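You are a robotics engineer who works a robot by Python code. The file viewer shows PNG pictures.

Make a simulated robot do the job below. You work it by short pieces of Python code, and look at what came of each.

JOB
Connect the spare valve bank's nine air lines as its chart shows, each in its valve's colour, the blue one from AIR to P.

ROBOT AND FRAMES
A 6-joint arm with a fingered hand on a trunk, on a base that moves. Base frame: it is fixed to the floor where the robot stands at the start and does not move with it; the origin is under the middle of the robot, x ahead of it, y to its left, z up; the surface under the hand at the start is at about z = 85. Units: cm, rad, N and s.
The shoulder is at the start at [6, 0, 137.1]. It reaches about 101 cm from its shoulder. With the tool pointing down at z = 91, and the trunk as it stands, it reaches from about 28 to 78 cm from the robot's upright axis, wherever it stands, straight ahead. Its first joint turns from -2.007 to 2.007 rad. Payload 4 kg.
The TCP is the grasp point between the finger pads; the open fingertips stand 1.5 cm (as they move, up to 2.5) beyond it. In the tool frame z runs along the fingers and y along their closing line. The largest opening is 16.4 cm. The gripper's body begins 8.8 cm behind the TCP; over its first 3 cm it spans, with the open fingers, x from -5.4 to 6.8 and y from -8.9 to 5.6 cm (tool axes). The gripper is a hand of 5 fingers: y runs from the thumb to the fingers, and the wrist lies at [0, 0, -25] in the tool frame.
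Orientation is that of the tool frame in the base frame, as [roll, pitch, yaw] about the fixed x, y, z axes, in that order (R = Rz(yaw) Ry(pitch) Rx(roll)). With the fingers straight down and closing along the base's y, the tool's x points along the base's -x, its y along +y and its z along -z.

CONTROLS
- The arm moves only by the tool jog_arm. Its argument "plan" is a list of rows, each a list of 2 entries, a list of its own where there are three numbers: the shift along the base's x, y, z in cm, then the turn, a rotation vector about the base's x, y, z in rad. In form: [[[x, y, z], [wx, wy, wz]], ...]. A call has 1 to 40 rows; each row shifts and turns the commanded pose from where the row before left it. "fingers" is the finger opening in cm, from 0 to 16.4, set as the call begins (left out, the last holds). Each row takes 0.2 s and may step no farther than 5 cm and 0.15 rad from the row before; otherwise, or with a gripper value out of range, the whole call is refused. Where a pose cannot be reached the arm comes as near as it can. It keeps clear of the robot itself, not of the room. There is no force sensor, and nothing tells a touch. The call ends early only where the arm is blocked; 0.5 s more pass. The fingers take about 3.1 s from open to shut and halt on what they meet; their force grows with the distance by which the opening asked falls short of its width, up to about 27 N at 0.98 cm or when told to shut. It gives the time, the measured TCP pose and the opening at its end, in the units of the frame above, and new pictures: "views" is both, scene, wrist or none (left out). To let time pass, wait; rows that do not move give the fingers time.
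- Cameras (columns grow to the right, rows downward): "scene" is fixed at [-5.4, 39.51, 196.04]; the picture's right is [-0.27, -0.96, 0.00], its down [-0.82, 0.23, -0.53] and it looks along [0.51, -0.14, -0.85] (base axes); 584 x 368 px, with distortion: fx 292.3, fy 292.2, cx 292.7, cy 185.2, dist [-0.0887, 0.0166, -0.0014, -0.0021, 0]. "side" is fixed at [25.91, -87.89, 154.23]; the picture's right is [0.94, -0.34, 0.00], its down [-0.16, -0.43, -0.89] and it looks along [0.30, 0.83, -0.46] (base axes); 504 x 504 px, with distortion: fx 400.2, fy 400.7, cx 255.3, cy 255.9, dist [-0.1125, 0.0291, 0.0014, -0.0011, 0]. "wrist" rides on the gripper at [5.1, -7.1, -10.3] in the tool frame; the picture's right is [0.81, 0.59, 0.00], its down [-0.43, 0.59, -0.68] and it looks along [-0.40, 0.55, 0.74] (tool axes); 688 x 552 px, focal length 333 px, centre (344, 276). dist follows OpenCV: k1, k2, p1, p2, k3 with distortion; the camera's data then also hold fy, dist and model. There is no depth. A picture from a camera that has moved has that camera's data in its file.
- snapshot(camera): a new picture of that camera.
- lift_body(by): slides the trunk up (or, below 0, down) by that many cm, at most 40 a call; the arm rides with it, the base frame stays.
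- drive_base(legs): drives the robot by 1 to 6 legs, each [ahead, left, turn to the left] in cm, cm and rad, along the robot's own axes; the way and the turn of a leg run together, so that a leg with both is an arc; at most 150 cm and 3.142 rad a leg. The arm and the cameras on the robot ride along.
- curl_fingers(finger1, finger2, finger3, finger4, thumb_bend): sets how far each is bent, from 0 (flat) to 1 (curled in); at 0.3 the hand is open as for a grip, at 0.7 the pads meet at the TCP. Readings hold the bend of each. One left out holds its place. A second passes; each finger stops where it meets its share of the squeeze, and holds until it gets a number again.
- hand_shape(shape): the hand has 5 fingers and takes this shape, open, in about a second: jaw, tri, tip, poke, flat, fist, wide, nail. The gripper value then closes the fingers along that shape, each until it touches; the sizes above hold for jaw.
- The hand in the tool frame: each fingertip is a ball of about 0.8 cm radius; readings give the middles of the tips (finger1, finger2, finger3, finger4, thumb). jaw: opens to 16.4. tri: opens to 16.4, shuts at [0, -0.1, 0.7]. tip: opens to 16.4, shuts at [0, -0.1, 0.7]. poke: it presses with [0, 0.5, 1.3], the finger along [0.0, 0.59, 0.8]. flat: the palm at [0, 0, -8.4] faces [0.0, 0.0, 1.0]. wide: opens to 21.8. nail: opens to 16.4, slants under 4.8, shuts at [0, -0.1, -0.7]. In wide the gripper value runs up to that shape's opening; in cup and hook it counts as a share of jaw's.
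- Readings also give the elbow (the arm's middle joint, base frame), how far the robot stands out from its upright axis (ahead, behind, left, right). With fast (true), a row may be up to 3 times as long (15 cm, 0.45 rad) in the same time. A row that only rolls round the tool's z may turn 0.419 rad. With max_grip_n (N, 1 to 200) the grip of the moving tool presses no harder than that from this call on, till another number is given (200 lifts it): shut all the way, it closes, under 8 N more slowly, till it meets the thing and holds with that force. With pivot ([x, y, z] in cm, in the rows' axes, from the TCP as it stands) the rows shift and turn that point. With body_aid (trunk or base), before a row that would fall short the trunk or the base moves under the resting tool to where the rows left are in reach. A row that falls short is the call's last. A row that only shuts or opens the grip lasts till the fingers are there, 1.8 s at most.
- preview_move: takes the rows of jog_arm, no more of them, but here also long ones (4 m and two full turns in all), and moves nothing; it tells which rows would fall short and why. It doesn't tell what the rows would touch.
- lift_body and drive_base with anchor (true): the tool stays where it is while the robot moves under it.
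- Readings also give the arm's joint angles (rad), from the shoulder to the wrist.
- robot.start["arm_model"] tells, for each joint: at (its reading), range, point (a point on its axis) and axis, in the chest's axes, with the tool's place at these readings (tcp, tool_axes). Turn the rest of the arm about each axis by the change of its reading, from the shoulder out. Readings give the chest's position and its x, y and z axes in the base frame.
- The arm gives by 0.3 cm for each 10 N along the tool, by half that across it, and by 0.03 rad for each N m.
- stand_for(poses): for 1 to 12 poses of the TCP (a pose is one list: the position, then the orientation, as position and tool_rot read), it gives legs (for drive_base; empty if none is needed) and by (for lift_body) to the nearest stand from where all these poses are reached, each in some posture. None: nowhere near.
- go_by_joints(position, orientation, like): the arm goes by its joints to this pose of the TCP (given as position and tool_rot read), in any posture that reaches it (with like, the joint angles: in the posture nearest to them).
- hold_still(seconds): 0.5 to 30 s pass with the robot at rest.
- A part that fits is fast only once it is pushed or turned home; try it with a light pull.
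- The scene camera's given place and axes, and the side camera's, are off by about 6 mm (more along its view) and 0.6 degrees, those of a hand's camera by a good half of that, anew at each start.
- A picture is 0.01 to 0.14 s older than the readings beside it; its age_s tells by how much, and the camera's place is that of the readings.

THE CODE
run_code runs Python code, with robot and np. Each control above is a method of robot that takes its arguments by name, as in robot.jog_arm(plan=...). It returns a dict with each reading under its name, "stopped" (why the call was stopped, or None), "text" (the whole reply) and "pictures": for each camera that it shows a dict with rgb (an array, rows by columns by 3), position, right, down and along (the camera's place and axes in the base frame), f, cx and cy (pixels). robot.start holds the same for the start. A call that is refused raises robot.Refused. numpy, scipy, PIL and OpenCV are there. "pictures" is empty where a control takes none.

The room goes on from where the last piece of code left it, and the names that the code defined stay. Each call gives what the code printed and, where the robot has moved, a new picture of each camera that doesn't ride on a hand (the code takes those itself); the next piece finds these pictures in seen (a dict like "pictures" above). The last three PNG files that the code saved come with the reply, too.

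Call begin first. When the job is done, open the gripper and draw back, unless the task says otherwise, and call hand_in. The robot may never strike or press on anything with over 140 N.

Request:
begin()

```text
The code runs in /workdir/runs/start0.
t: 0.0
position: [45.26, -21.91, 138.75]
tool_rot: [-3.14, -0.002, 3.14]
gripper_width: 16.39
shape: jaw
bend: [0.3, 0.3, 0.3, 0.3, 0.3]
fingertips: [[8.47, -2.89, 0.61], [5.35, 7.35, 0.72], [-5.29, 7.22, 0.62], [-8.57, -2.82, 0.7], [0.02, -9.02, 0.68]]
joint angles: [0.511, 0.035, 0.0, 1.843, -0.002, 1.264, -2.08]
elbow: [10.51, -2.35, 172.0]
trunk travel left (down, up): [-89.9, 9.1]
robot x, y, heading: [-0.0, 0.25, 0.003]
stands out: [54.9, 30.8, 30.8, 31.9]
chest position: [0.13, 0.06, 137.05]
chest axes: [[1.0, 0.0, -0.0008], [0.0, 1.0, -0.0002], [0.0008, 0.0002, 1.0]]
at 0 s; pictures: scene, side
```

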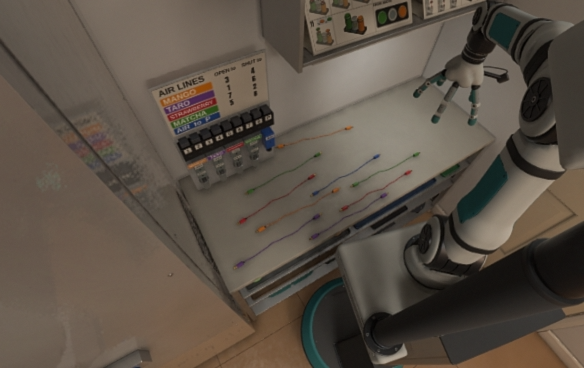

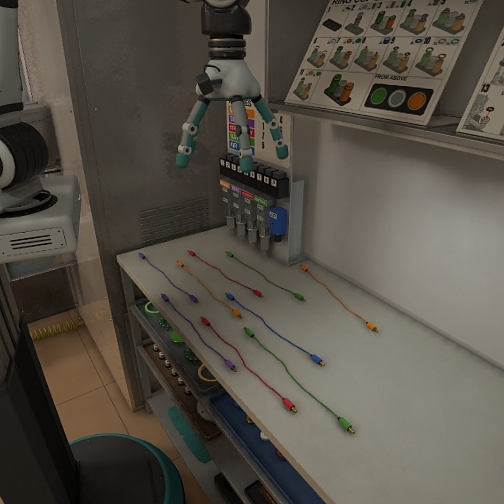

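```python
import numpy as np, cv2, json
from PIL import Image
s=robot.start
for k,v in s.items():
    if k!='pictures': print(k,v)
for k,p in s['pictures'].items():
    print(k,{a:b for a,b in p.items() if a!='rgb'})
def save(rgb,name,box=None,sc=1):
    im=Image.fromarray(np.asarray(rgb).astype(np.uint8))
    if box: im=im.crop(box)
    im=im.resize((int(im.width*sc),int(im.height*sc)),Image.LANCZOS)
    im.save(name)
save(s['pictures']['scene']['rgb'],'a.png',(140,40,440,290),4)
save(s['pictures']['side']['rgb'],'b.png',(110,80,400,450),3)
r=robot.snapshot(camera='wrist')
print({a:b for a,b in r['pictures']['wrist'].items() if a!='rgb'})
save(r['pictures']['wrist']['rgb'],'c.png',None,1.5)
```

```text
stopped None
text t: 0.0
position: [45.26, -21.91, 138.75]
tool_rot: [-3.14, -0.002, 3.14]
gripper_width: 16.39
shape: jaw
bend: [0.3, 0.3, 0.3, 0.3, 0.3]
fingertips: [[8.47, -2.89, 0.61], [5.35, 7.35, 0.72], [-5.29, 7.22, 0.62], [-8.57, -2.82, 0.7], [0.02, -9.02, 0.68]]
joint angles: [0.511, 0.035, 0.0, 1.843, -0.002, 1.264, -2.08]
elbow: [10.51, -2.35, 172.0]
trunk travel left (down, up): [-89.9, 9.1]
robot x, y, heading: [-0.0, 0.25, 0.003]
stands out: [54.9, 30.8, 30.8, 31.9]
chest position: [0.13, 0.06, 137.05]
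chest axes: [[1.0, 0.0, -0.0008], [0.0, 1.0, -0.0002], [0.0008, 0.0002, 1.0]]
t 0.0
position [45.26, -21.91, 138.75]
tool_rot [-3.14, -0.002, 3.14]
gripper_width 16.39
shape jaw
bend [0.3, 0.3, 0.3, 0.3, 0.3]
fingertips [[8.47, -2.89, 0.61], [5.35, 7.35, 0.72], [-5.29, 7.22, 0.62], [-8.57, -2.82, 0.7], [0.02, -9.02, 0.68]]
joint angles [0.511, 0.035, 0.0, 1.843, -0.002, 1.264, -2.08]
elbow [10.51, -2.35, 172.0]
trunk travel left (down, up) [-89.9, 9.1]
robot x, y, heading [-0.0, 0.25, 0.003]
stands out [54.9, 30.8, 30.8, 31.9]
chest position [0.13, 0.06, 137.05]
chest axes [[1.0, 0.0, -0.0008], [0.0, 1.0, -0.0002], [0.0008, 0.0002, 1.0]]
arm_model {'at': [0.51191, 0.03491, 0.0, 1.84307, -0.00157, 1.26292, -2.08131], 'range': [[-1.95477, 1.95477], [-0.31416, 2.70526], [0.0, 0.0], [0.03491, 2.56563], [-2.86234, 2.86234], [-1.41372, 1.41372], [-3.00197, 3.00197]], 'point': [[5.9, -0.03, -9.96], [5.9, -0.03, 0.04], [6.21, -0.21, 10.61], [10.33, -2.55, 35.16], [22.11, -9.16, 34.97], [44.96, -22.0, 26.67], [44.97, -22.0, 19.67]], 'axis': [[0.0008, 0.0002, -1.0], [0.4898, 0.8718, 0.0006], [0.0, 0.0, 0.0], [0.4898, 0.8718, 0.0006], [0.8313, -0.4668, -0.3018], [0.4894, 0.8721, -0.0009], [0.0006, -0.0014, -1.0]], 'slides': [False, False, False, False, False, False, False], 'tcp': [44.98, -22.03, 1.67], 'tool_axes': [[-1.0, 0.0009, -0.0006], [0.0009, 1.0, -0.0014], [0.0006, -0.0014, -1.0]]}
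scene {'position': array([ -5.4 ,  39.51, 196.04]), 'right': array([-0.2664, -0.9639,  0.    ]), 'down': array([-0.818,  0.226, -0.529]), 'along': array([ 0.5099, -0.1409, -0.8486]), 'f': 292.3, 'cx': 292.7, 'cy': 185.2, 'fy': 292.2, 'dist': array([-0.0887,  0.0166, -0.0014, -0.0021,  0.    ]), 'model': 'radial', 'age_s': 0.072}
wrist {'position': array([ 40.08, -29.05, 149.01]), 'right': array([-8.082e-01,  5.889e-01,  6.000e-04]), 'down': array([0.4347, 0.596 , 0.6751]), 'along': array([ 0.3972,  0.5459, -0.7377]), 'f': 332.8, 'cx': 344.0, 'cy': 276.0, 'age_s': 0.043}
side {'position': array([ 25.91, -87.89, 154.23]), 'right': array([ 0.9399, -0.3415,  0.    ]), 'down': array([-0.1571, -0.4323, -0.8879]), 'along': array([ 0.3032,  0.8345, -0.46  ]), 'f': 400.2, 'cx': 255.3, 'cy': 255.9, 'fy': 400.7, 'dist': array([-0.1125,  0.0291,  0.0014, -0.0011,  0.    ]), 'model': 'radial', 'age_s': 0.094}
{'position': array([ 40.08, -29.05, 149.01]), 'right': array([-8.082e-01,  5.889e-01,  6.000e-04]), 'down': array([0.4347, 0.596 , 0.6751]), 'along': array([ 0.3972,  0.5459, -0.7377]), 'f': 332.8, 'cx': 344.0, 'cy': 276.0, 'age_s': 0.043}
at 0 s; pictures: a.png, b.png, c.png
```

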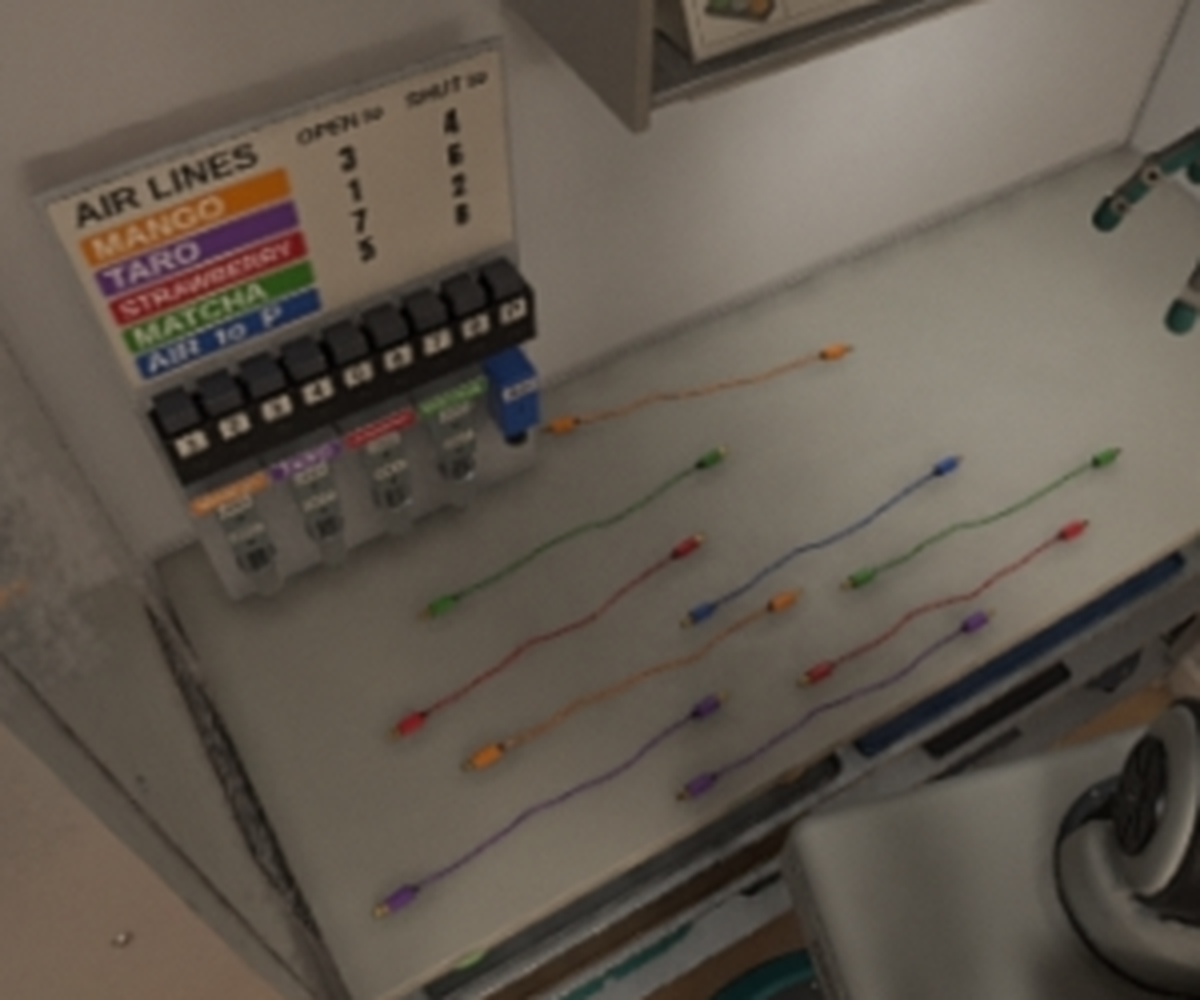

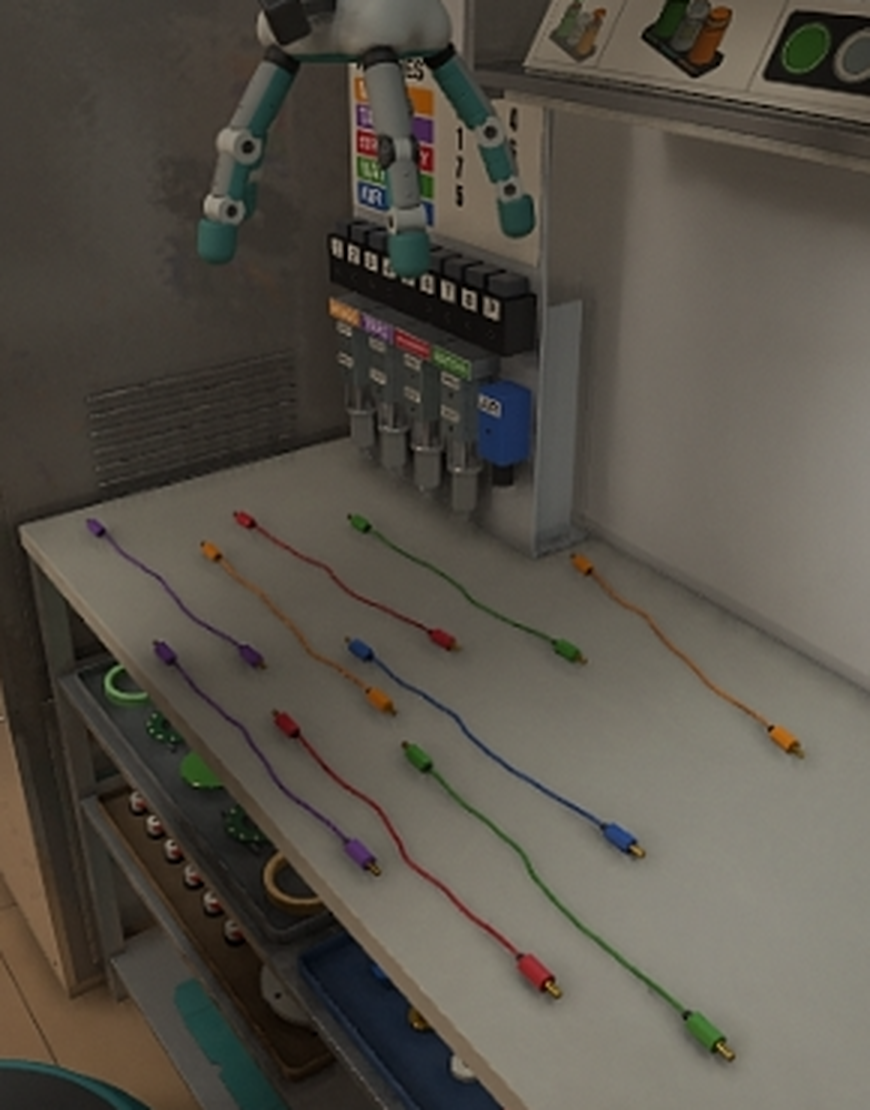

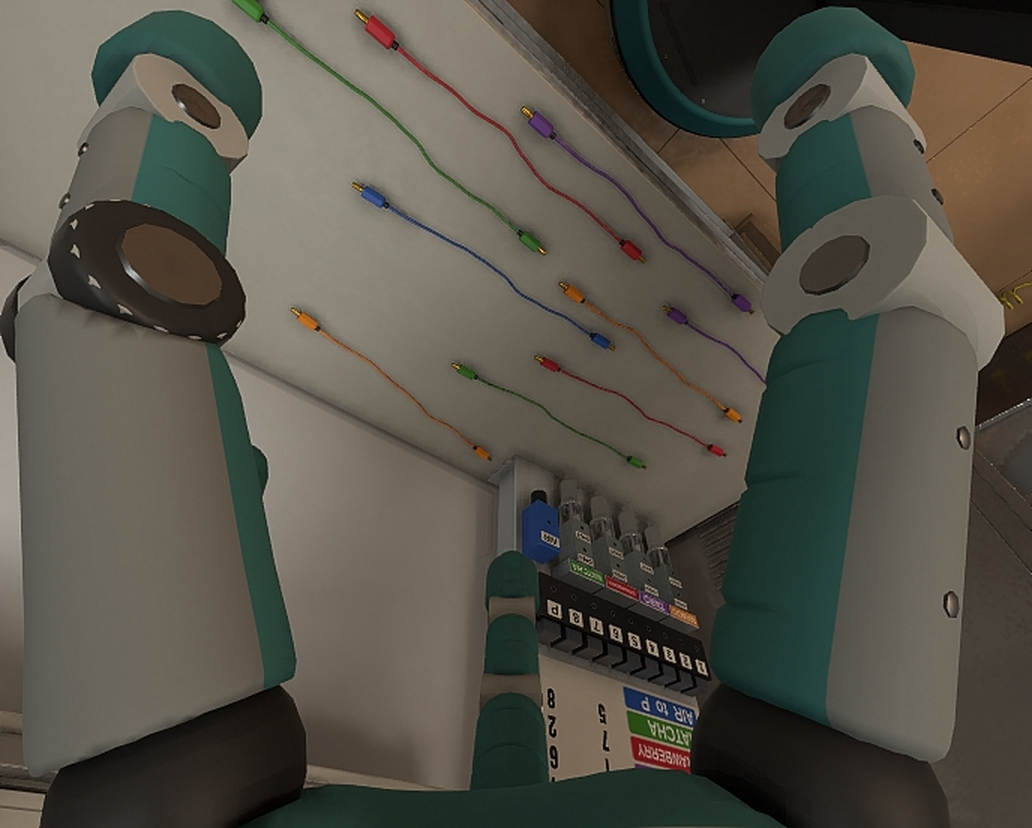

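```python
from scipy.spatial.transform import Rotation as Rot
def ray(p,u,v):
    if 'dist' in p and p.get('dist') is not None:
        K=np.array([[p['f'],0,p['cx']],[0,p.get('fy',p['f']),p['cy']],[0,0,1]])
        x,y=cv2.undistortPoints(np.array([[[u,v]]],float),K,np.array(p['dist']))[0,0]
    else:
        x=(u-p['cx'])/p['f'];y=(v-p['cy'])/p['f']
    d=p['right']*x+p['down']*y+p['along']
    return np.array(p['position']),d/np.linalg.norm(d)
def proj(p,X):
    X=np.atleast_2d(X)-p['position']
    c=np.stack([X@p['right'],X@p['down'],X@p['along']],1)
    if 'dist' in p and p.get('dist') is not None:
        K=np.array([[p['f'],0,p['cx']],[0,p.get('fy',p['f']),p['cy']],[0,0,1]])
        return cv2.projectPoints(c,np.zeros(3),np.zeros(3),K,np.array(p['dist']))[0][:,0]
    return np.stack([c[:,0]/c[:,2]*p['f']+p['cx'],c[:,1]/c[:,2]*p['f']+p['cy']],1)
def onplane(p,u,v,val,ax=2):
    o,d=ray(p,u,v); return o+d*(val-o[ax])/d[ax]
def tri(rs):
    A=np.zeros((3,3));b=np.zeros(3)
    for o,d in rs:
        M=np.eye(3)-np.outer(d,d);A+=M;b+=M@o
    X=np.linalg.solve(A,b)
    return X,[float(np.linalg.norm(np.cross(X-o,d))) for o,d in rs]
np.set_printoptions(precision=2,suppress=True,linewidth=160)
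sc=s['pictures']['scene'];sd=s['pictures']['side'];w0=r['pictures']['wrist']
A=lambda u,v:ray(sc,140+u/4-.4,40+v/4-.4)
B=lambda u,v:ray(sd,110+u/3-.33,80+v/3-.33)
C=lambda u,v:ray(w0,u/1.5,v/1.5)
pts={'or1a':((563,425),(582,564),(481,453)),'or1b':((833,352),(783,739),(308,320)),
'g1a':((441,605),(360,523),(636,461)),'g1b':((710,460),(568,650),(466,371)),
'r1a':((411,723),(245,520),(715,450)),'r1b':((686,547),(443,639),(549,364)),
'or2a':((487,755),(211,550),(732,414)),'or2b':((782,602),(379,700),(574,293)),
'ba':((702,612),(361,650),(601,340)),'bb':((944,466),(620,838),(373,196)),
'p1a':((400,899),(95,527),None),'p1b':((706,707),(251,655),(677,315)),
'p2a':((699,785),(165,653),(741,302)),'p2b':((974,623),(359,854),(540,125)),
'r2a':((819,672),(287,725),(630,249)),'r2b':((1072,531),(535,971),(380,32)),
'g2a':((860,578),(418,757),(531,240)),'g2b':((1104,459),(704,1031),(248,8)),
'lab1':((192,443),(337,246),(701,666)),'labP':((513,310),(491,307),(554,608)),'labAIR':((520,390),(489,405),(549,540)),
'tabcorner':((370,1020),(20,526),None),'shelf':((640,128),(470,85),None)}
for k,(a,b,c) in pts.items():
    rs=[A(*a),B(*b)]+([C(*c)] if c else [])
    X,e=tri(rs);print(k,X,np.array(e))
```

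```text
or1a [83.88 21.08 86.48] [0.22 0.39 0.6 ]
or1b [ 86.91 -15.23  86.06] [0.31 0.23 0.53]
g1a [62.56 40.13 86.32] [0.12 0.31 0.2 ]
g1b [74.46  5.43 86.05] [0.28 0.19 0.44]
r1a [49.42 45.89 86.32] [0.13 0.46 0.34]
r1b [63.16 11.98 86.05] [0.12 0.27 0.38]
or2a [43.83 39.05 86.42] [0.12 0.4  0.3 ]
or2b [53.54  3.89 85.91] [0.18 0.25 0.4 ]
ba [54.44 12.85 86.07] [0.04 0.26 0.3 ]
bb [ 66.49 -21.65  85.71] [0.32 0.26 0.52]
p1a [31.19 50.21 86.49] [0.33 0.33]
p1b [43.47 15.86 85.87] [0.05 0.25 0.29]
p2a [35.23 19.2  85.92] [0.07 0.34 0.29]
p2b [ 45.59 -15.93  85.54] [0.28 0.34 0.54]
r2a [44.23  2.95 85.81] [0.1  0.35 0.43]
r2b [ 53.91 -32.37  85.73] [0.45 0.25 0.57]
g2a [54.16 -5.75 85.81] [0.15 0.24 0.35]
g2b [ 62.81 -41.39  85.6 ] [0.67 0.22 0.77]
lab1 [ 65.75  57.89 116.64] [0.13 0.33 0.21]
labP [ 74.21  27.21 116.45] [0.08 0.29 0.36]
labAIR [ 74.31  27.34 105.24] [0.22 0.38 0.6 ]
tabcorner [21.63 55.12 85.63] [0.28 0.28]
shelf [ 67.04  17.31 140.38] [0.45 0.45]
at 0 s; pictures: none, as the robot has not moved
```

```python
import datetime
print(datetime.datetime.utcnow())
ims=[]
def Z(n=1): return [[[0,0,0],[0,0,0]]]*n
for sh in ['tip','tri','nail']:
    r=robot.hand_shape(shape=sh); print(sh,r['gripper_width'],r['bend'],r['fingertips'])
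    for w in [5,1.6]:
        r=robot.jog_arm(plan=Z(1),fingers=w,views='wrist' if w<2 else 'none'); 
        print('  ',w,r['t'],r['gripper_width'],r['bend'],r['fingertips'])
    r=robot.hold_still(seconds=1);print('  ',w,r['t'],r['gripper_width'],r['bend'],r['fingertips'])
    a=robot.snapshot(camera='wrist')['pictures']['wrist']['rgb']; b=robot.snapshot(camera='side')['pictures']['side']['rgb']
    b=cv2.resize(b[20:204,130:330],None,fx=3,fy=3,interpolation=cv2.INTER_CUBIC)
    save(np.hstack([a,b]),sh+'.png')
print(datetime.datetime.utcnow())
```

```text
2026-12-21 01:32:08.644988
tip 16.39 [0.08, 0.3, 0.3, 0.08, 0.21] [[11.01, -3.54, -0.9], [5.35, 7.35, 0.72], [-5.29, 7.22, 0.62], [-11.0, -3.57, -0.91], [0.02, -9.02, 0.68]]
   5 4.3 4.98 [0.0, 0.58, 0.58, 0.0, 0.58] [[11.19, -3.59, -1.05], [1.92, 2.62, 0.59], [-1.89, 2.62, 0.62], [-11.22, -3.59, -1.05], [-0.02, -3.29, 0.72]]
   1.6 6.2 1.73 [0.03, 0.69, 0.69, 0.02, 0.66] [[11.1, -3.6, -0.89], [0.84, 0.95, 0.44], [-0.84, 0.95, 0.32], [-11.04, -3.53, -0.89], [-0.04, -1.13, 0.41]]
   1.6 7.2 1.6 [0.0, 0.66, 0.66, 0.0, 0.66] [[11.34, -3.71, -1.11], [0.81, 1.39, 0.62], [-0.88, 1.3, 0.62], [-11.29, -3.75, -1.09], [0.02, -1.61, 0.71]]
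tri 15.52 [0.0, 0.31, 0.31, 0.0, 0.32] [[11.34, -3.71, -1.11], [5.15, 7.03, 0.83], [-5.14, 7.09, 0.79], [-11.29, -3.75, -1.09], [0.01, -8.84, 0.77]]
   5 11.1 4.99 [0.04, 0.61, 0.61, 0.0, 0.57] [[11.03, -3.53, -0.77], [1.58, 2.16, 0.54], [-1.59, 2.25, 0.5], [-11.11, -3.62, -0.88], [0.02, -3.16, 0.48]]
   1.6 12.8 1.57 [0.02, 0.68, 0.68, 0.0, 0.66] [[11.17, -3.59, -0.92], [0.83, 1.08, 0.6], [-0.83, 1.06, 0.6], [-11.25, -3.66, -1.03], [0.04, -1.49, 0.64]]
   1.6 13.8 1.53 [0.0, 0.67, 0.67, 0.0, 0.66] [[11.3, -3.7, -1.15], [0.92, 1.25, 0.61], [-0.92, 1.23, 0.59], [-11.25, -3.76, -1.07], [-0.02, -1.54, 0.66]]
nail 15.28 [0.0, 0.31, 0.31, 0.0, 0.33] [[11.3, -3.7, -1.15], [5.22, 7.09, 0.71], [-5.26, 7.14, 0.75], [-11.25, -3.76, -1.07], [-0.01, -8.87, 0.66]]
   5 17.8 5.02 [0.0, 0.62, 0.62, 0.0, 0.51] [[11.0, -3.59, -0.94], [1.98, 2.69, -0.59], [-1.97, 2.65, -0.59], [-11.15, -3.68, -0.98], [-0.07, -3.27, -0.61]]
   1.6 19.2 1.81 [0.0, 0.73, 0.73, 0.08, 0.6] [[11.0, -3.59, -0.94], [0.88, 1.25, -0.9], [-0.78, 1.23, -0.87], [-10.88, -3.53, -0.65], [0.02, -1.53, -1.01]]
   1.6 20.2 1.69 [0.0, 0.72, 0.72, 0.0, 0.6] [[11.32, -3.63, -1.1], [0.93, 1.34, -0.9], [-0.89, 1.26, -0.82], [-11.31, -3.53, -1.14], [0.02, -1.56, -0.84]]
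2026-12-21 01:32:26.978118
at 20 s; pictures: scene, side, tip.png, tri.png, nail.png
```

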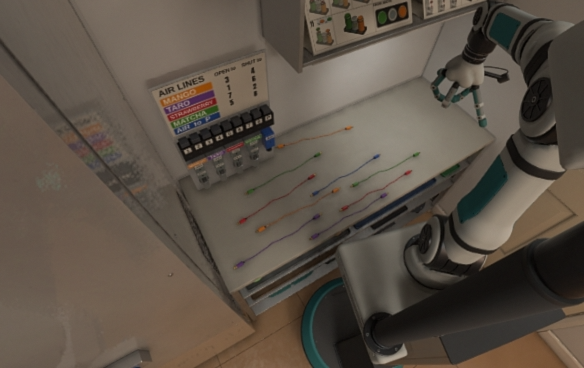

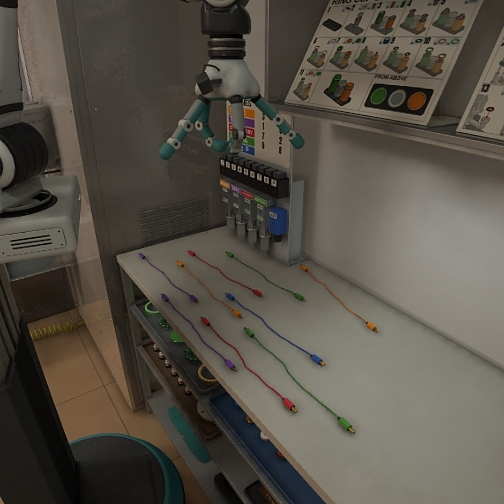

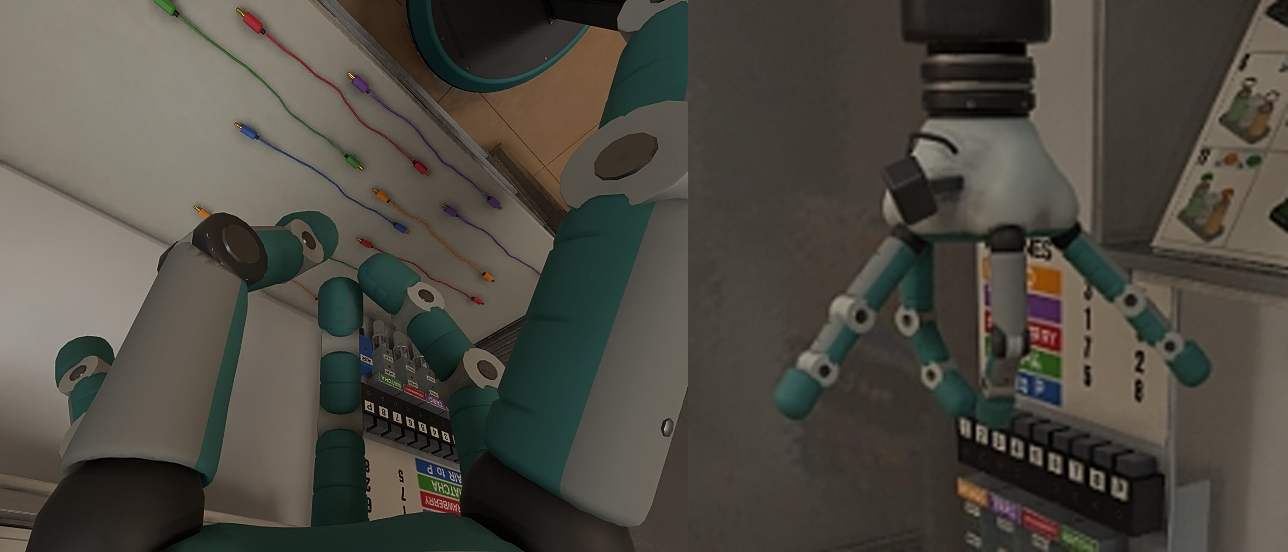

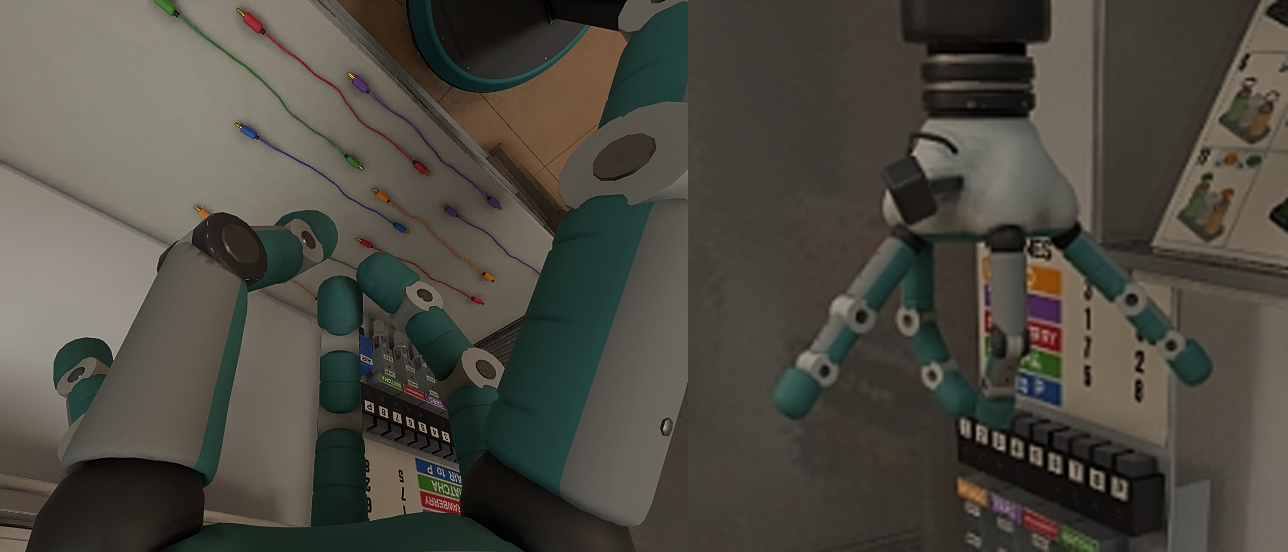

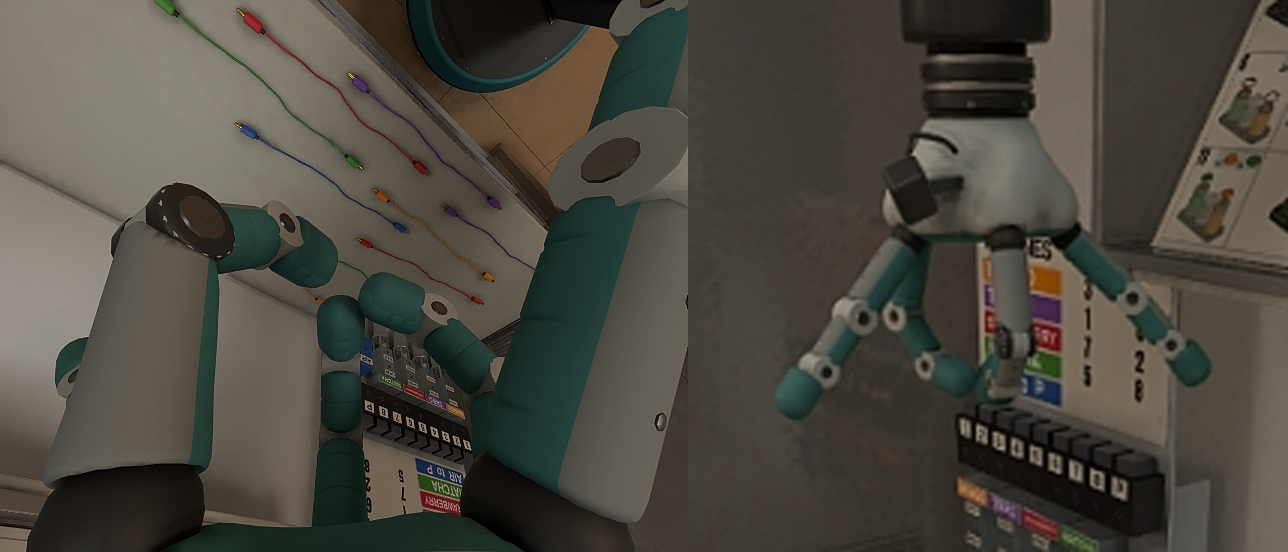

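```python
def both(box=(130,20,330,204)):
    a=robot.snapshot(camera='wrist')['pictures']['wrist']['rgb']; b=robot.snapshot(camera='side')['pictures']['side']['rgb']
    b=cv2.resize(b[box[1]:box[3],box[0]:box[2]],(600,552),interpolation=cv2.INTER_CUBIC)
    return np.hstack([a,b])
r=robot.hand_shape(shape='jaw');r=robot.hold_still(seconds=1.5)
for b in [0,0.15,0.3,0.4,0.5,0.55,0.6,0.65,0.7,0.75,0.8,0.9,1.0]:
    r=robot.curl_fingers(finger4=b); r=robot.hold_still(seconds=1)
    print(b,r['bend'],r['fingertips'][3])
r=robot.curl_fingers(finger1=1); r=robot.hold_still(seconds=2);r=robot.curl_fingers(finger1=1);print(r['bend'],r['fingertips'])
save(both(),'a.png')
r=robot.curl_fingers(finger2=.62,finger3=.62,thumb_bend=.62); r=robot.hold_still(seconds=1);print(r['text'])
save(both(),'b.png')
r=robot.hand_shape(shape='poke');r=robot.hold_still(seconds=1.5);print(r['bend'],r['fingertips'])
save(both(),'c.png')
```

```text
0 [0.3, 0.3, 0.3, 0.0, 0.2] [-11.2, -3.57, -1.16]
0.15 [0.3, 0.3, 0.3, 0.15, 0.2] [-10.41, -3.27, -0.4]
0.3 [0.3, 0.3, 0.3, 0.3, 0.29] [-8.58, -2.79, 0.65]
0.4 [0.3, 0.3, 0.3, 0.4, 0.31] [-6.64, -2.14, 0.6]
0.5 [0.3, 0.3, 0.3, 0.5, 0.32] [-4.69, -1.44, 0.61]
0.55 [0.3, 0.3, 0.3, 0.55, 0.32] [-3.72, -1.25, 0.58]
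0.6 [0.3, 0.3, 0.3, 0.6, 0.32] [-2.75, -0.9, 0.72]
0.65 [0.3, 0.3, 0.3, 0.65, 0.32] [-1.71, -0.64, 0.7]
0.7 [0.3, 0.3, 0.3, 0.7, 0.32] [-0.87, -0.33, 0.63]
0.75 [0.3, 0.3, 0.3, 0.75, 0.33] [0.02, 0.06, -0.08]
0.8 [0.3, 0.3, 0.3, 0.8, 0.33] [0.74, 0.27, -0.8]
0.9 [0.3, 0.3, 0.3, 0.9, 0.33] [1.7, 0.59, -2.76]
1.0 [0.3, 0.3, 0.3, 1.0, 0.33] [1.93, 0.68, -4.74]
[0.89, 0.3, 0.3, 1.0, 0.33] [[-1.47, 0.57, -2.6], [5.31, 7.28, 0.73], [-5.32, 7.36, 0.73], [2.09, 0.69, -5.22], [0.01, -8.94, 0.63]]
t: 54.7
position: [45.04, -22.03, 138.79]
tool_rot: [-3.14, -0.002, 3.14]
gripper_width: 3.19
shape: fingers
bend: [0.89, 0.62, 0.62, 1.0, 0.62]
fingertips: [[-1.47, 0.57, -2.6], [1.56, 1.98, 0.8], [-1.55, 2.01, 0.72], [2.09, 0.69, -5.22], [-0.02, -2.48, 0.67]]
joint angles: [0.513, 0.033, 0.0, 1.843, -0.002, 1.265, -2.082]
elbow: [10.24, -2.51, 172.35]
trunk travel left (down, up): [-89.9, 9.1]
robot x, y, heading: [-0.0, 0.25, 0.003]
stands out: [51.0, 30.8, 30.8, 31.6]
chest position: [0.13, 0.06, 137.05]
chest axes: [[1.0, 0.0, -0.0008], [0.0, 1.0, -0.0002], [0.0008, 0.0002, 1.0]]
[0.76, 0.75, 0.75, 0.76, 0.81] [[2.5, -0.97, -3.22], [1.61, 2.2, -3.1], [-1.62, 2.14, -3.12], [-2.61, -0.79, -3.14], [-0.01, -0.03, 0.71]]
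at 58 s; pictures: scene, side, a.png, b.png, c.png
```

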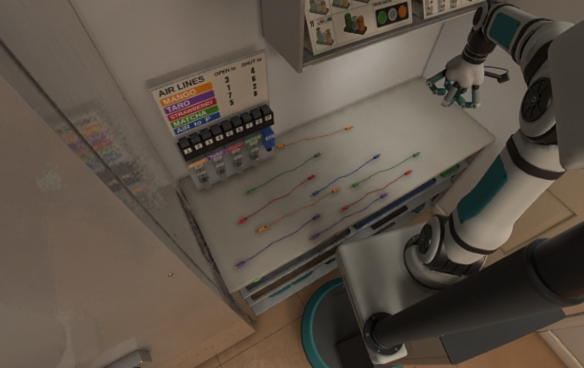

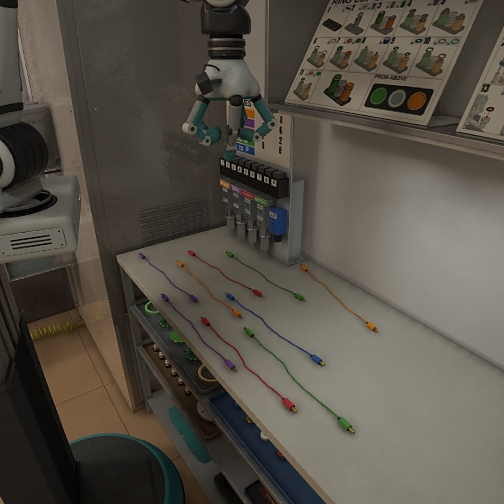

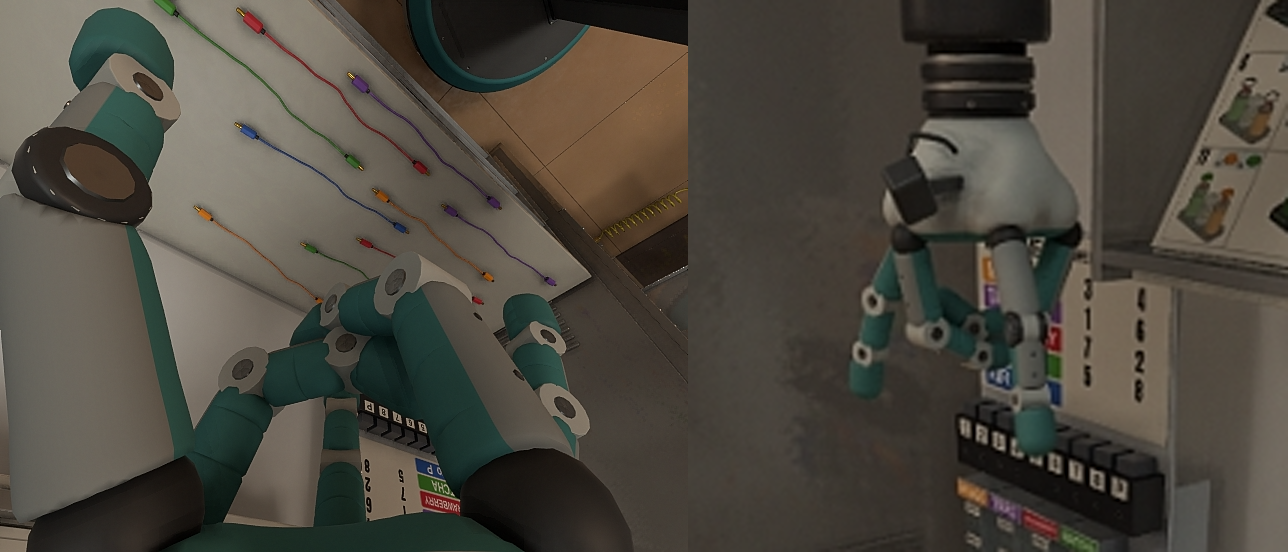

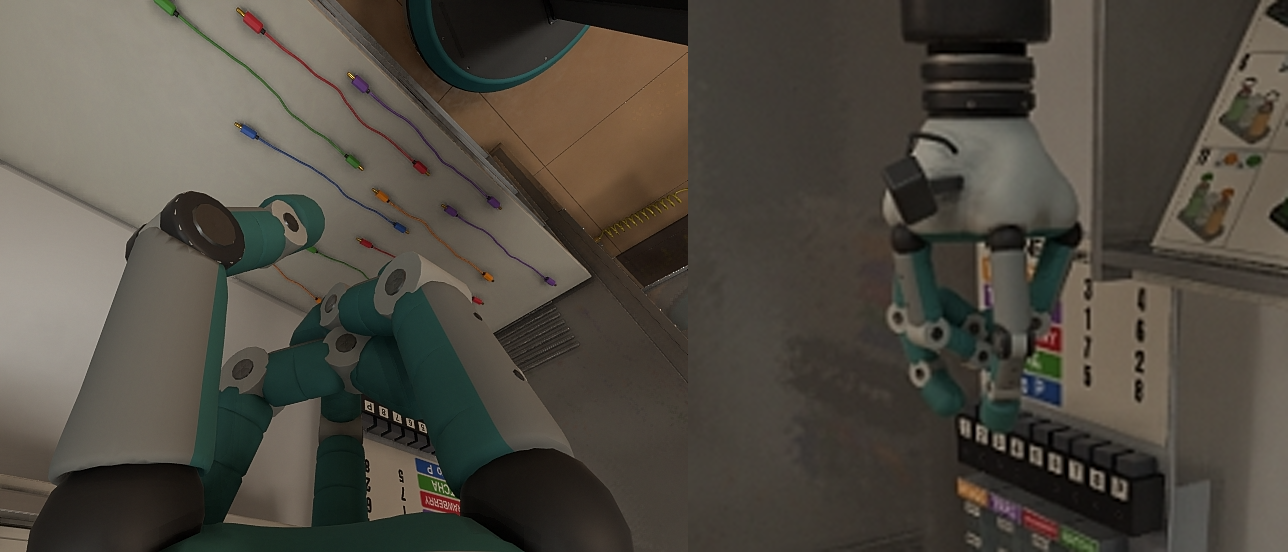

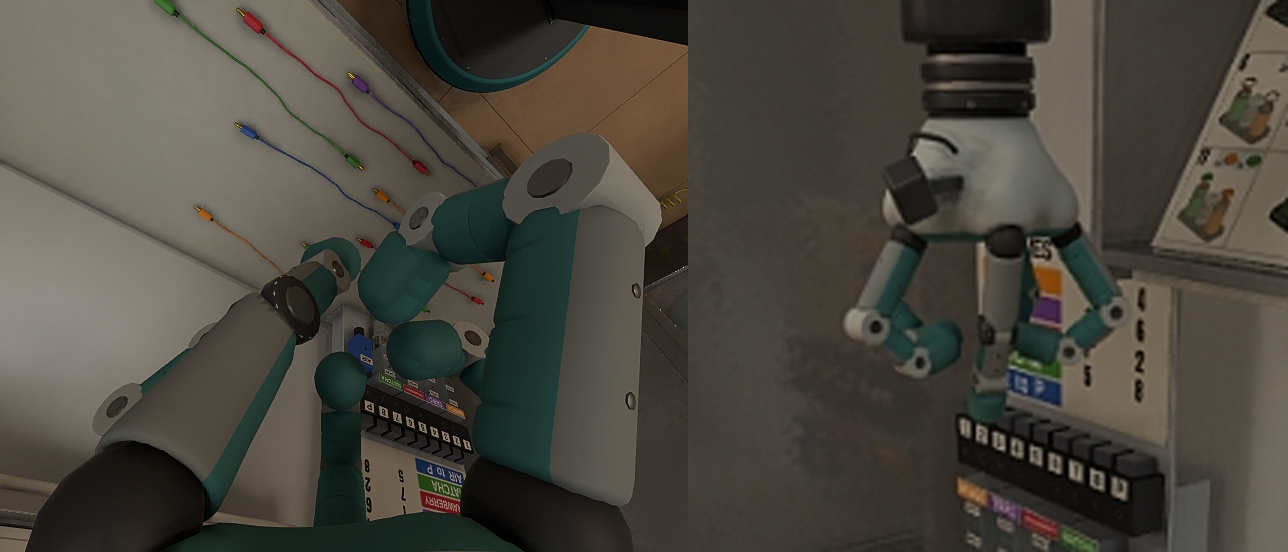

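```python
psi=np.radians(15.4)
U=np.array([np.cos(psi),np.sin(psi),0]);V=np.array([-np.sin(psi),np.cos(psi),0]);W=np.array([0,0,1.])
T=np.stack([U,V,W],1)
def uvw(X): return np.asarray(X)@T
def xyz(q): return np.asarray(q,float)@T.T
def RR(r): return Rot.from_euler('xyz',r['tool_rot']).as_matrix()
last=r
def st():
    return np.array(last['position']),RR(last)
def call(f,**k):
    global last
    r=getattr(robot,f)(**k)
    if 'position' in r: last=r
    if r.get('stopped'): print('STOPPED',f,r['stopped'])
    return r
def rows(p0,R0,p1,R1,step=3.,ang=0.12):
    rv=Rot.from_matrix(R1@R0.T).as_rotvec();d=np.array(p1)-p0
    n=max(1,int(np.ceil(max(np.linalg.norm(d)/step,np.linalg.norm(rv)/ang))))
    return [[(d/n).tolist(),(rv/n).tolist()]]*n
def go(p,R=None,step=3.,ang=0.12,quiet=False,**k):
    p0,R0=st()
    if R is None: R=R0
    pl=rows(p0,R0,p,R,step,ang)
    for i in range(0,len(pl),40):
        r=call('jog_arm',plan=pl[i:i+40],**k)
        if r.get('stopped'): break
    p1,R1=st()
    e=np.linalg.norm(p1-p);ea=np.linalg.norm(Rot.from_matrix(R1@R.T).as_rotvec())
    if not quiet or e>0.4 or ea>0.03: print('at uvw',uvw(p1),'err',uvw(p1-p),'%.3f'%ea,'q',last['joint angles'])
    return r
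def orient(head,tilt,az):
    # head: heading (deg, from U to the left) toward which the tool leans its fingers; tilt from vertical; az: tool azimuth (deg) that faces front/up
    h=np.cos(np.radians(head))*U+np.sin(np.radians(head))*V
    t=np.radians(tilt);z=np.sin(t)*h-np.cos(t)*W;f=np.cos(t)*h+np.sin(t)*W
    g=np.cross(z,f);a=np.radians(az)
    x=np.cos(a)*f-np.sin(a)*g
    return np.stack([x,np.cross(z,x),z],1)
AM=s['arm_model'];JI=[0,1,3,4,5,6]
def fk(q,chest=None,full=False):
    if chest is None: chest=(np.array(last['chest position']),np.array(last['chest axes']).T)
    R=np.eye(3);t=np.zeros(3);pts=[]
    for i in JI:
        a=np.array(AM['axis'][i]);a=a/np.linalg.norm(a);p=np.array(AM['point'][i])
        pts.append(R@p+t)
        Ri=Rot.from_rotvec(a*(q[i]-AM['at'][i])).as_matrix()
        t=t+R@(p-Ri@p);R=R@Ri
    P=R@np.array(AM['tcp'])+t;Rt=R@np.array(AM['tool_axes']).T
    c,C=chest
    if full: return np.array([C@p+c for p in pts]+[C@P+c])
    return C@P+c,C@Rt
from scipy.optimize import least_squares
lo=np.array([AM['range'][i][0] for i in JI]);hi=np.array([AM['range'][i][1] for i in JI])
def ik(p,R,q0=None,chest=None):
    q0=np.array(last['joint angles'] if q0 is None else q0)
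    def f(x):
        q=np.zeros(7);q[JI]=x;P,Rt=fk(q,chest)
        return np.r_[P-p,30*Rot.from_matrix(Rt@R.T).as_rotvec()]
    o=least_squares(f,np.clip(q0[JI],lo+1e-3,hi-1e-3),bounds=(lo,hi))
    q=np.zeros(7);q[JI]=o.x
    return q,float(np.linalg.norm(o.fun))
def wr():
    return robot.snapshot(camera='wrist')['pictures']['wrist']
call('hand_shape',shape='jaw')
print(fk(last['joint angles']),st())
R=orient(0,45,126)
p=xyz([56,18,112])
q,e=ik(p,R);print(q,e,uvw(fk(q,full=True)))
print(robot.preview_move(plan=rows(*st(),p,R))['text'])
```

```text
(array([ 45.04, -22.  , 138.78]), array([[-1.,  0., -0.],
       [ 0.,  1., -0.],
       [ 0., -0., -1.]])) (array([ 45.04, -22.03, 138.79]), array([[-1.,  0., -0.],
       [ 0.,  1., -0.],
       [ 0., -0., -1.]]))
[-0.81  0.5   0.    2.29  0.85 -0.51 -1.01] 3.3598487140209996e-14 [[  5.81  -1.57 127.09]
 [  5.82  -1.56 137.09]
 [ 23.16   8.86 166.24]
 [ 30.14  13.07 155.46]
 [ 38.32  17.99 129.68]
 [ 43.28  18.   124.73]
 [ 56.    18.   112.  ]]
would fall short: row 16, 17, 18, 19, 20, 21 (row 16: the arm can't take that pose from this posture; short by 2.7 cm and 0.052 rad; another posture of the arm reaches the last pose; with body_aid the robot looks for a place from which the rows are in reach)
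fingertips at the last pose, as now bent (base frame): [[43.4, 36.0, 106.2], [49.4, 41.0, 113.3], [55.8, 34.1, 117.7], [53.9, 24.5, 113.4], [46.2, 25.8, 106.2]]
at 59 s; pictures: scene, side
```

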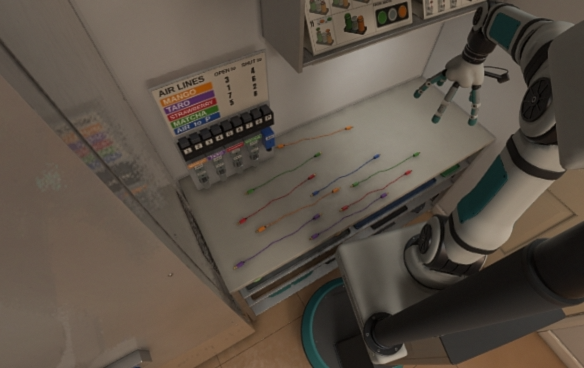

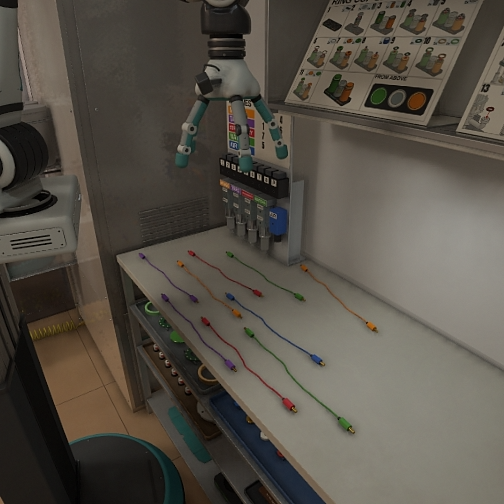

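```python
def chest_at(dz,du=0,dv=0): return (np.array([0.13,0.06,137.05+dz])+du*U+dv*V,np.eye(3))
def ikp(p,R,ch,q0=None):
    best=None
    for q4 in (0,1.2,-1.2):
      for q6 in (-2,0,2):
        q0=np.array([-np.arctan2(p[1],p[0]-6),.6,0,1.6,q4,.8,q6]);q,e=ik(p,R,q0,ch)
        c=e+(q[5]<0)*0.01+abs(q[6])*1e-4
        if best is None or c<best[0]:best=(c,q,e)
    return best[1],best[2]
print(tri([ray(sc,338,245),ray(sd,79,203)]),tri([ray(sc,435,228),ray(sd,75,240)]))
for dz in (-10,-20,-30):
    print(dz)
    for nm,p,R in [('view',[56,18,112],orient(0,45,126)),('P',[77,6.5,113],orient(0,45,0)),('1',[77,38,113],orient(0,45,0)),('shut',[77,13,101],orient(0,45,0)),('shutM',[77,36,101],orient(0,45,0)),
       ('pickL',[43,40,86],orient(90,45,0)),('pickL2',[71,22,86],orient(90,45,0)),('pickL3',[43,-9,86],orient(90,45,0)),('pickR',[55,-10,86],orient(-90,45,0)),('pickR2',[60,10,86],orient(-90,45,0))]:
        q,e=ikp(xyz(p),R,chest_at(dz));print('  ',nm,q,'%.2f'%e)
```

```text
(array([ 17.06,  19.84, 119.7 ]), [1.3824352834823368, 1.3824352834823386]) (array([ 15.69,  -8.25, 120.68]), [0.5150164877015796, 0.5150164877015738])
-10
   view [-0.81  0.22  0.    2.31 -1.82  0.39  1.61] 0.00
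   P [-0.42  0.55  0.    1.77 -1.15  0.12  2.82] 0.00
   1 [-0.91  0.87  0.    1.22 -0.89  0.57  2.86] 0.00
   shut [-0.53  0.81  0.    1.69 -2.16  0.22 -2.35] 0.00
   shutM [-0.88  1.03  0.    1.26  1.94 -0.45  0.05] 0.00
   pickL [-0.84  1.01  0.    1.92  1.94  0.69 -1.29] 0.00
   pickL2 [-0.36  1.35  0.    1.05  1.02  0.97 -0.62] 0.00
   pickL3 [ 0.33  1.02  0.    1.9   0.82  0.92 -1.34] 0.00
   pickR [-0.45  1.07  0.    1.73 -1.09  0.9  -2.  ] 0.00
   pickR2 [-0.76  1.26  0.    1.26 -0.74  1.18 -2.16] 0.00
-20
   view [-0.81  0.01  0.    2.25 -1.15  0.41  0.89] 0.00
   P [-0.42  0.4   0.    1.71 -0.4   0.27  2.06] 0.00
   1 [-0.91  0.76  0.    1.14 -0.71  0.7   2.64] 0.00
   shut [-0.53  0.61  0.    1.72  1.79 -0.19 -0.04] 0.00
   shutM [-0.88  0.86  0.    1.28 -0.96  0.52  2.93] 0.00
   pickL [-0.84  0.75  0.    2.05  1.77  0.65 -1.08] 0.00
   pickL2 [-0.36  1.13  0.    1.21  0.98  1.01 -0.55] 0.00
   pickL3 [ 0.33  0.75  0.    2.03  0.76  1.02 -1.22] 0.00
   pickR [-0.45  0.83  0.    1.85 -1.01  0.96 -2.13] 0.00
   pickR2 [-0.76  1.03  0.    1.4  -0.72  1.25 -2.22] 0.00
-30
   view [-0.81 -0.13  0.    2.12 -0.74  0.57  0.43] 0.00
   P [-0.42  0.31  0.    1.58 -0.23  0.49  1.88] 0.00
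   1 [-0.91  0.71  0.    0.97 -0.58  0.87  2.45] 0.00
   shut [-0.53  0.46  0.    1.67 -0.67  0.3   2.41] 0.00
   shutM [-0.88  0.74  0.    1.23 -0.76  0.63  2.68] 0.00
   pickL [-0.84  0.49  0.    2.11  1.51  0.64 -0.76] 0.00
   pickL2 [-0.36  0.94  0.    1.27  0.93  1.08 -0.44] 0.00
   pickL3 [ 0.33  0.5   0.    2.09  0.69  1.16 -1.08] 0.00
   pickR [-0.45  0.6   0.    1.91 -0.93  1.05 -2.3 ] 0.00
   pickR2 [-0.76  0.84  0.    1.46 -0.69  1.35 -2.31] 0.00
at 59 s; pictures: none, as the robot has not moved
```

```python
r=call('lift_body',by=-30);print(r['text'])
R=orient(0,45,126)
p=xyz([56,18,112])
pl=rows(*st(),xyz([56,18,112]),orient(0,0,126))
print(robot.preview_move(plan=pl)['text'])
go(xyz([56,18,112]),orient(0,0,126))
go(xyz([60,20,110]),R)
w1=wr();save(w1['rgb'],'a.png',None,2)
```

```text
t: 63.0
position: [45.21, -22.01, 108.84]
tool_rot: [-3.14, -0.002, 3.14]
gripper_width: 16.35
shape: jaw
bend: [0.3, 0.3, 0.3, 0.3, 0.3]
fingertips: [[8.5, -2.74, 0.74], [5.25, 7.27, 0.74], [-5.25, 7.3, 0.76], [-8.66, -2.87, 0.74], [-0.02, -8.98, 0.63]]
joint angles: [0.513, 0.033, 0.0, 1.843, -0.002, 1.265, -2.082]
elbow: [10.36, -2.4, 142.14]
trunk travel left (down, up): [-59.9, 39.1]
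robot x, y, heading: [-0.0, 0.25, 0.003]
stands out: [54.8, 30.8, 30.8, 32.0]
chest position: [0.08, 0.0, 107.08]
chest axes: [[1.0, 0.0, -0.0008], [0.0, 1.0, -0.0002], [0.0008, 0.0002, 1.0]]
every row is in reach
fingertips at the last pose, as now bent (base frame): [[40.7, 35.3, 111.3], [49.5, 41.2, 111.3], [57.7, 34.6, 111.3], [54.0, 24.6, 111.3], [43.5, 25.1, 111.4]]
at uvw [ 55.92  17.96 111.83] err [-0.08 -0.04 -0.17] 0.006 q [-0.642, 0.269, 0.0, 1.477, -0.005, 1.395, -0.257]
at uvw [ 59.93  19.99 110.25] err [-0.07 -0.01  0.25] 0.004 q [-0.801, 0.009, 0.0, 2.019, -0.773, 0.538, 0.468]
at 70 s; pictures: scene, side, a.png
```

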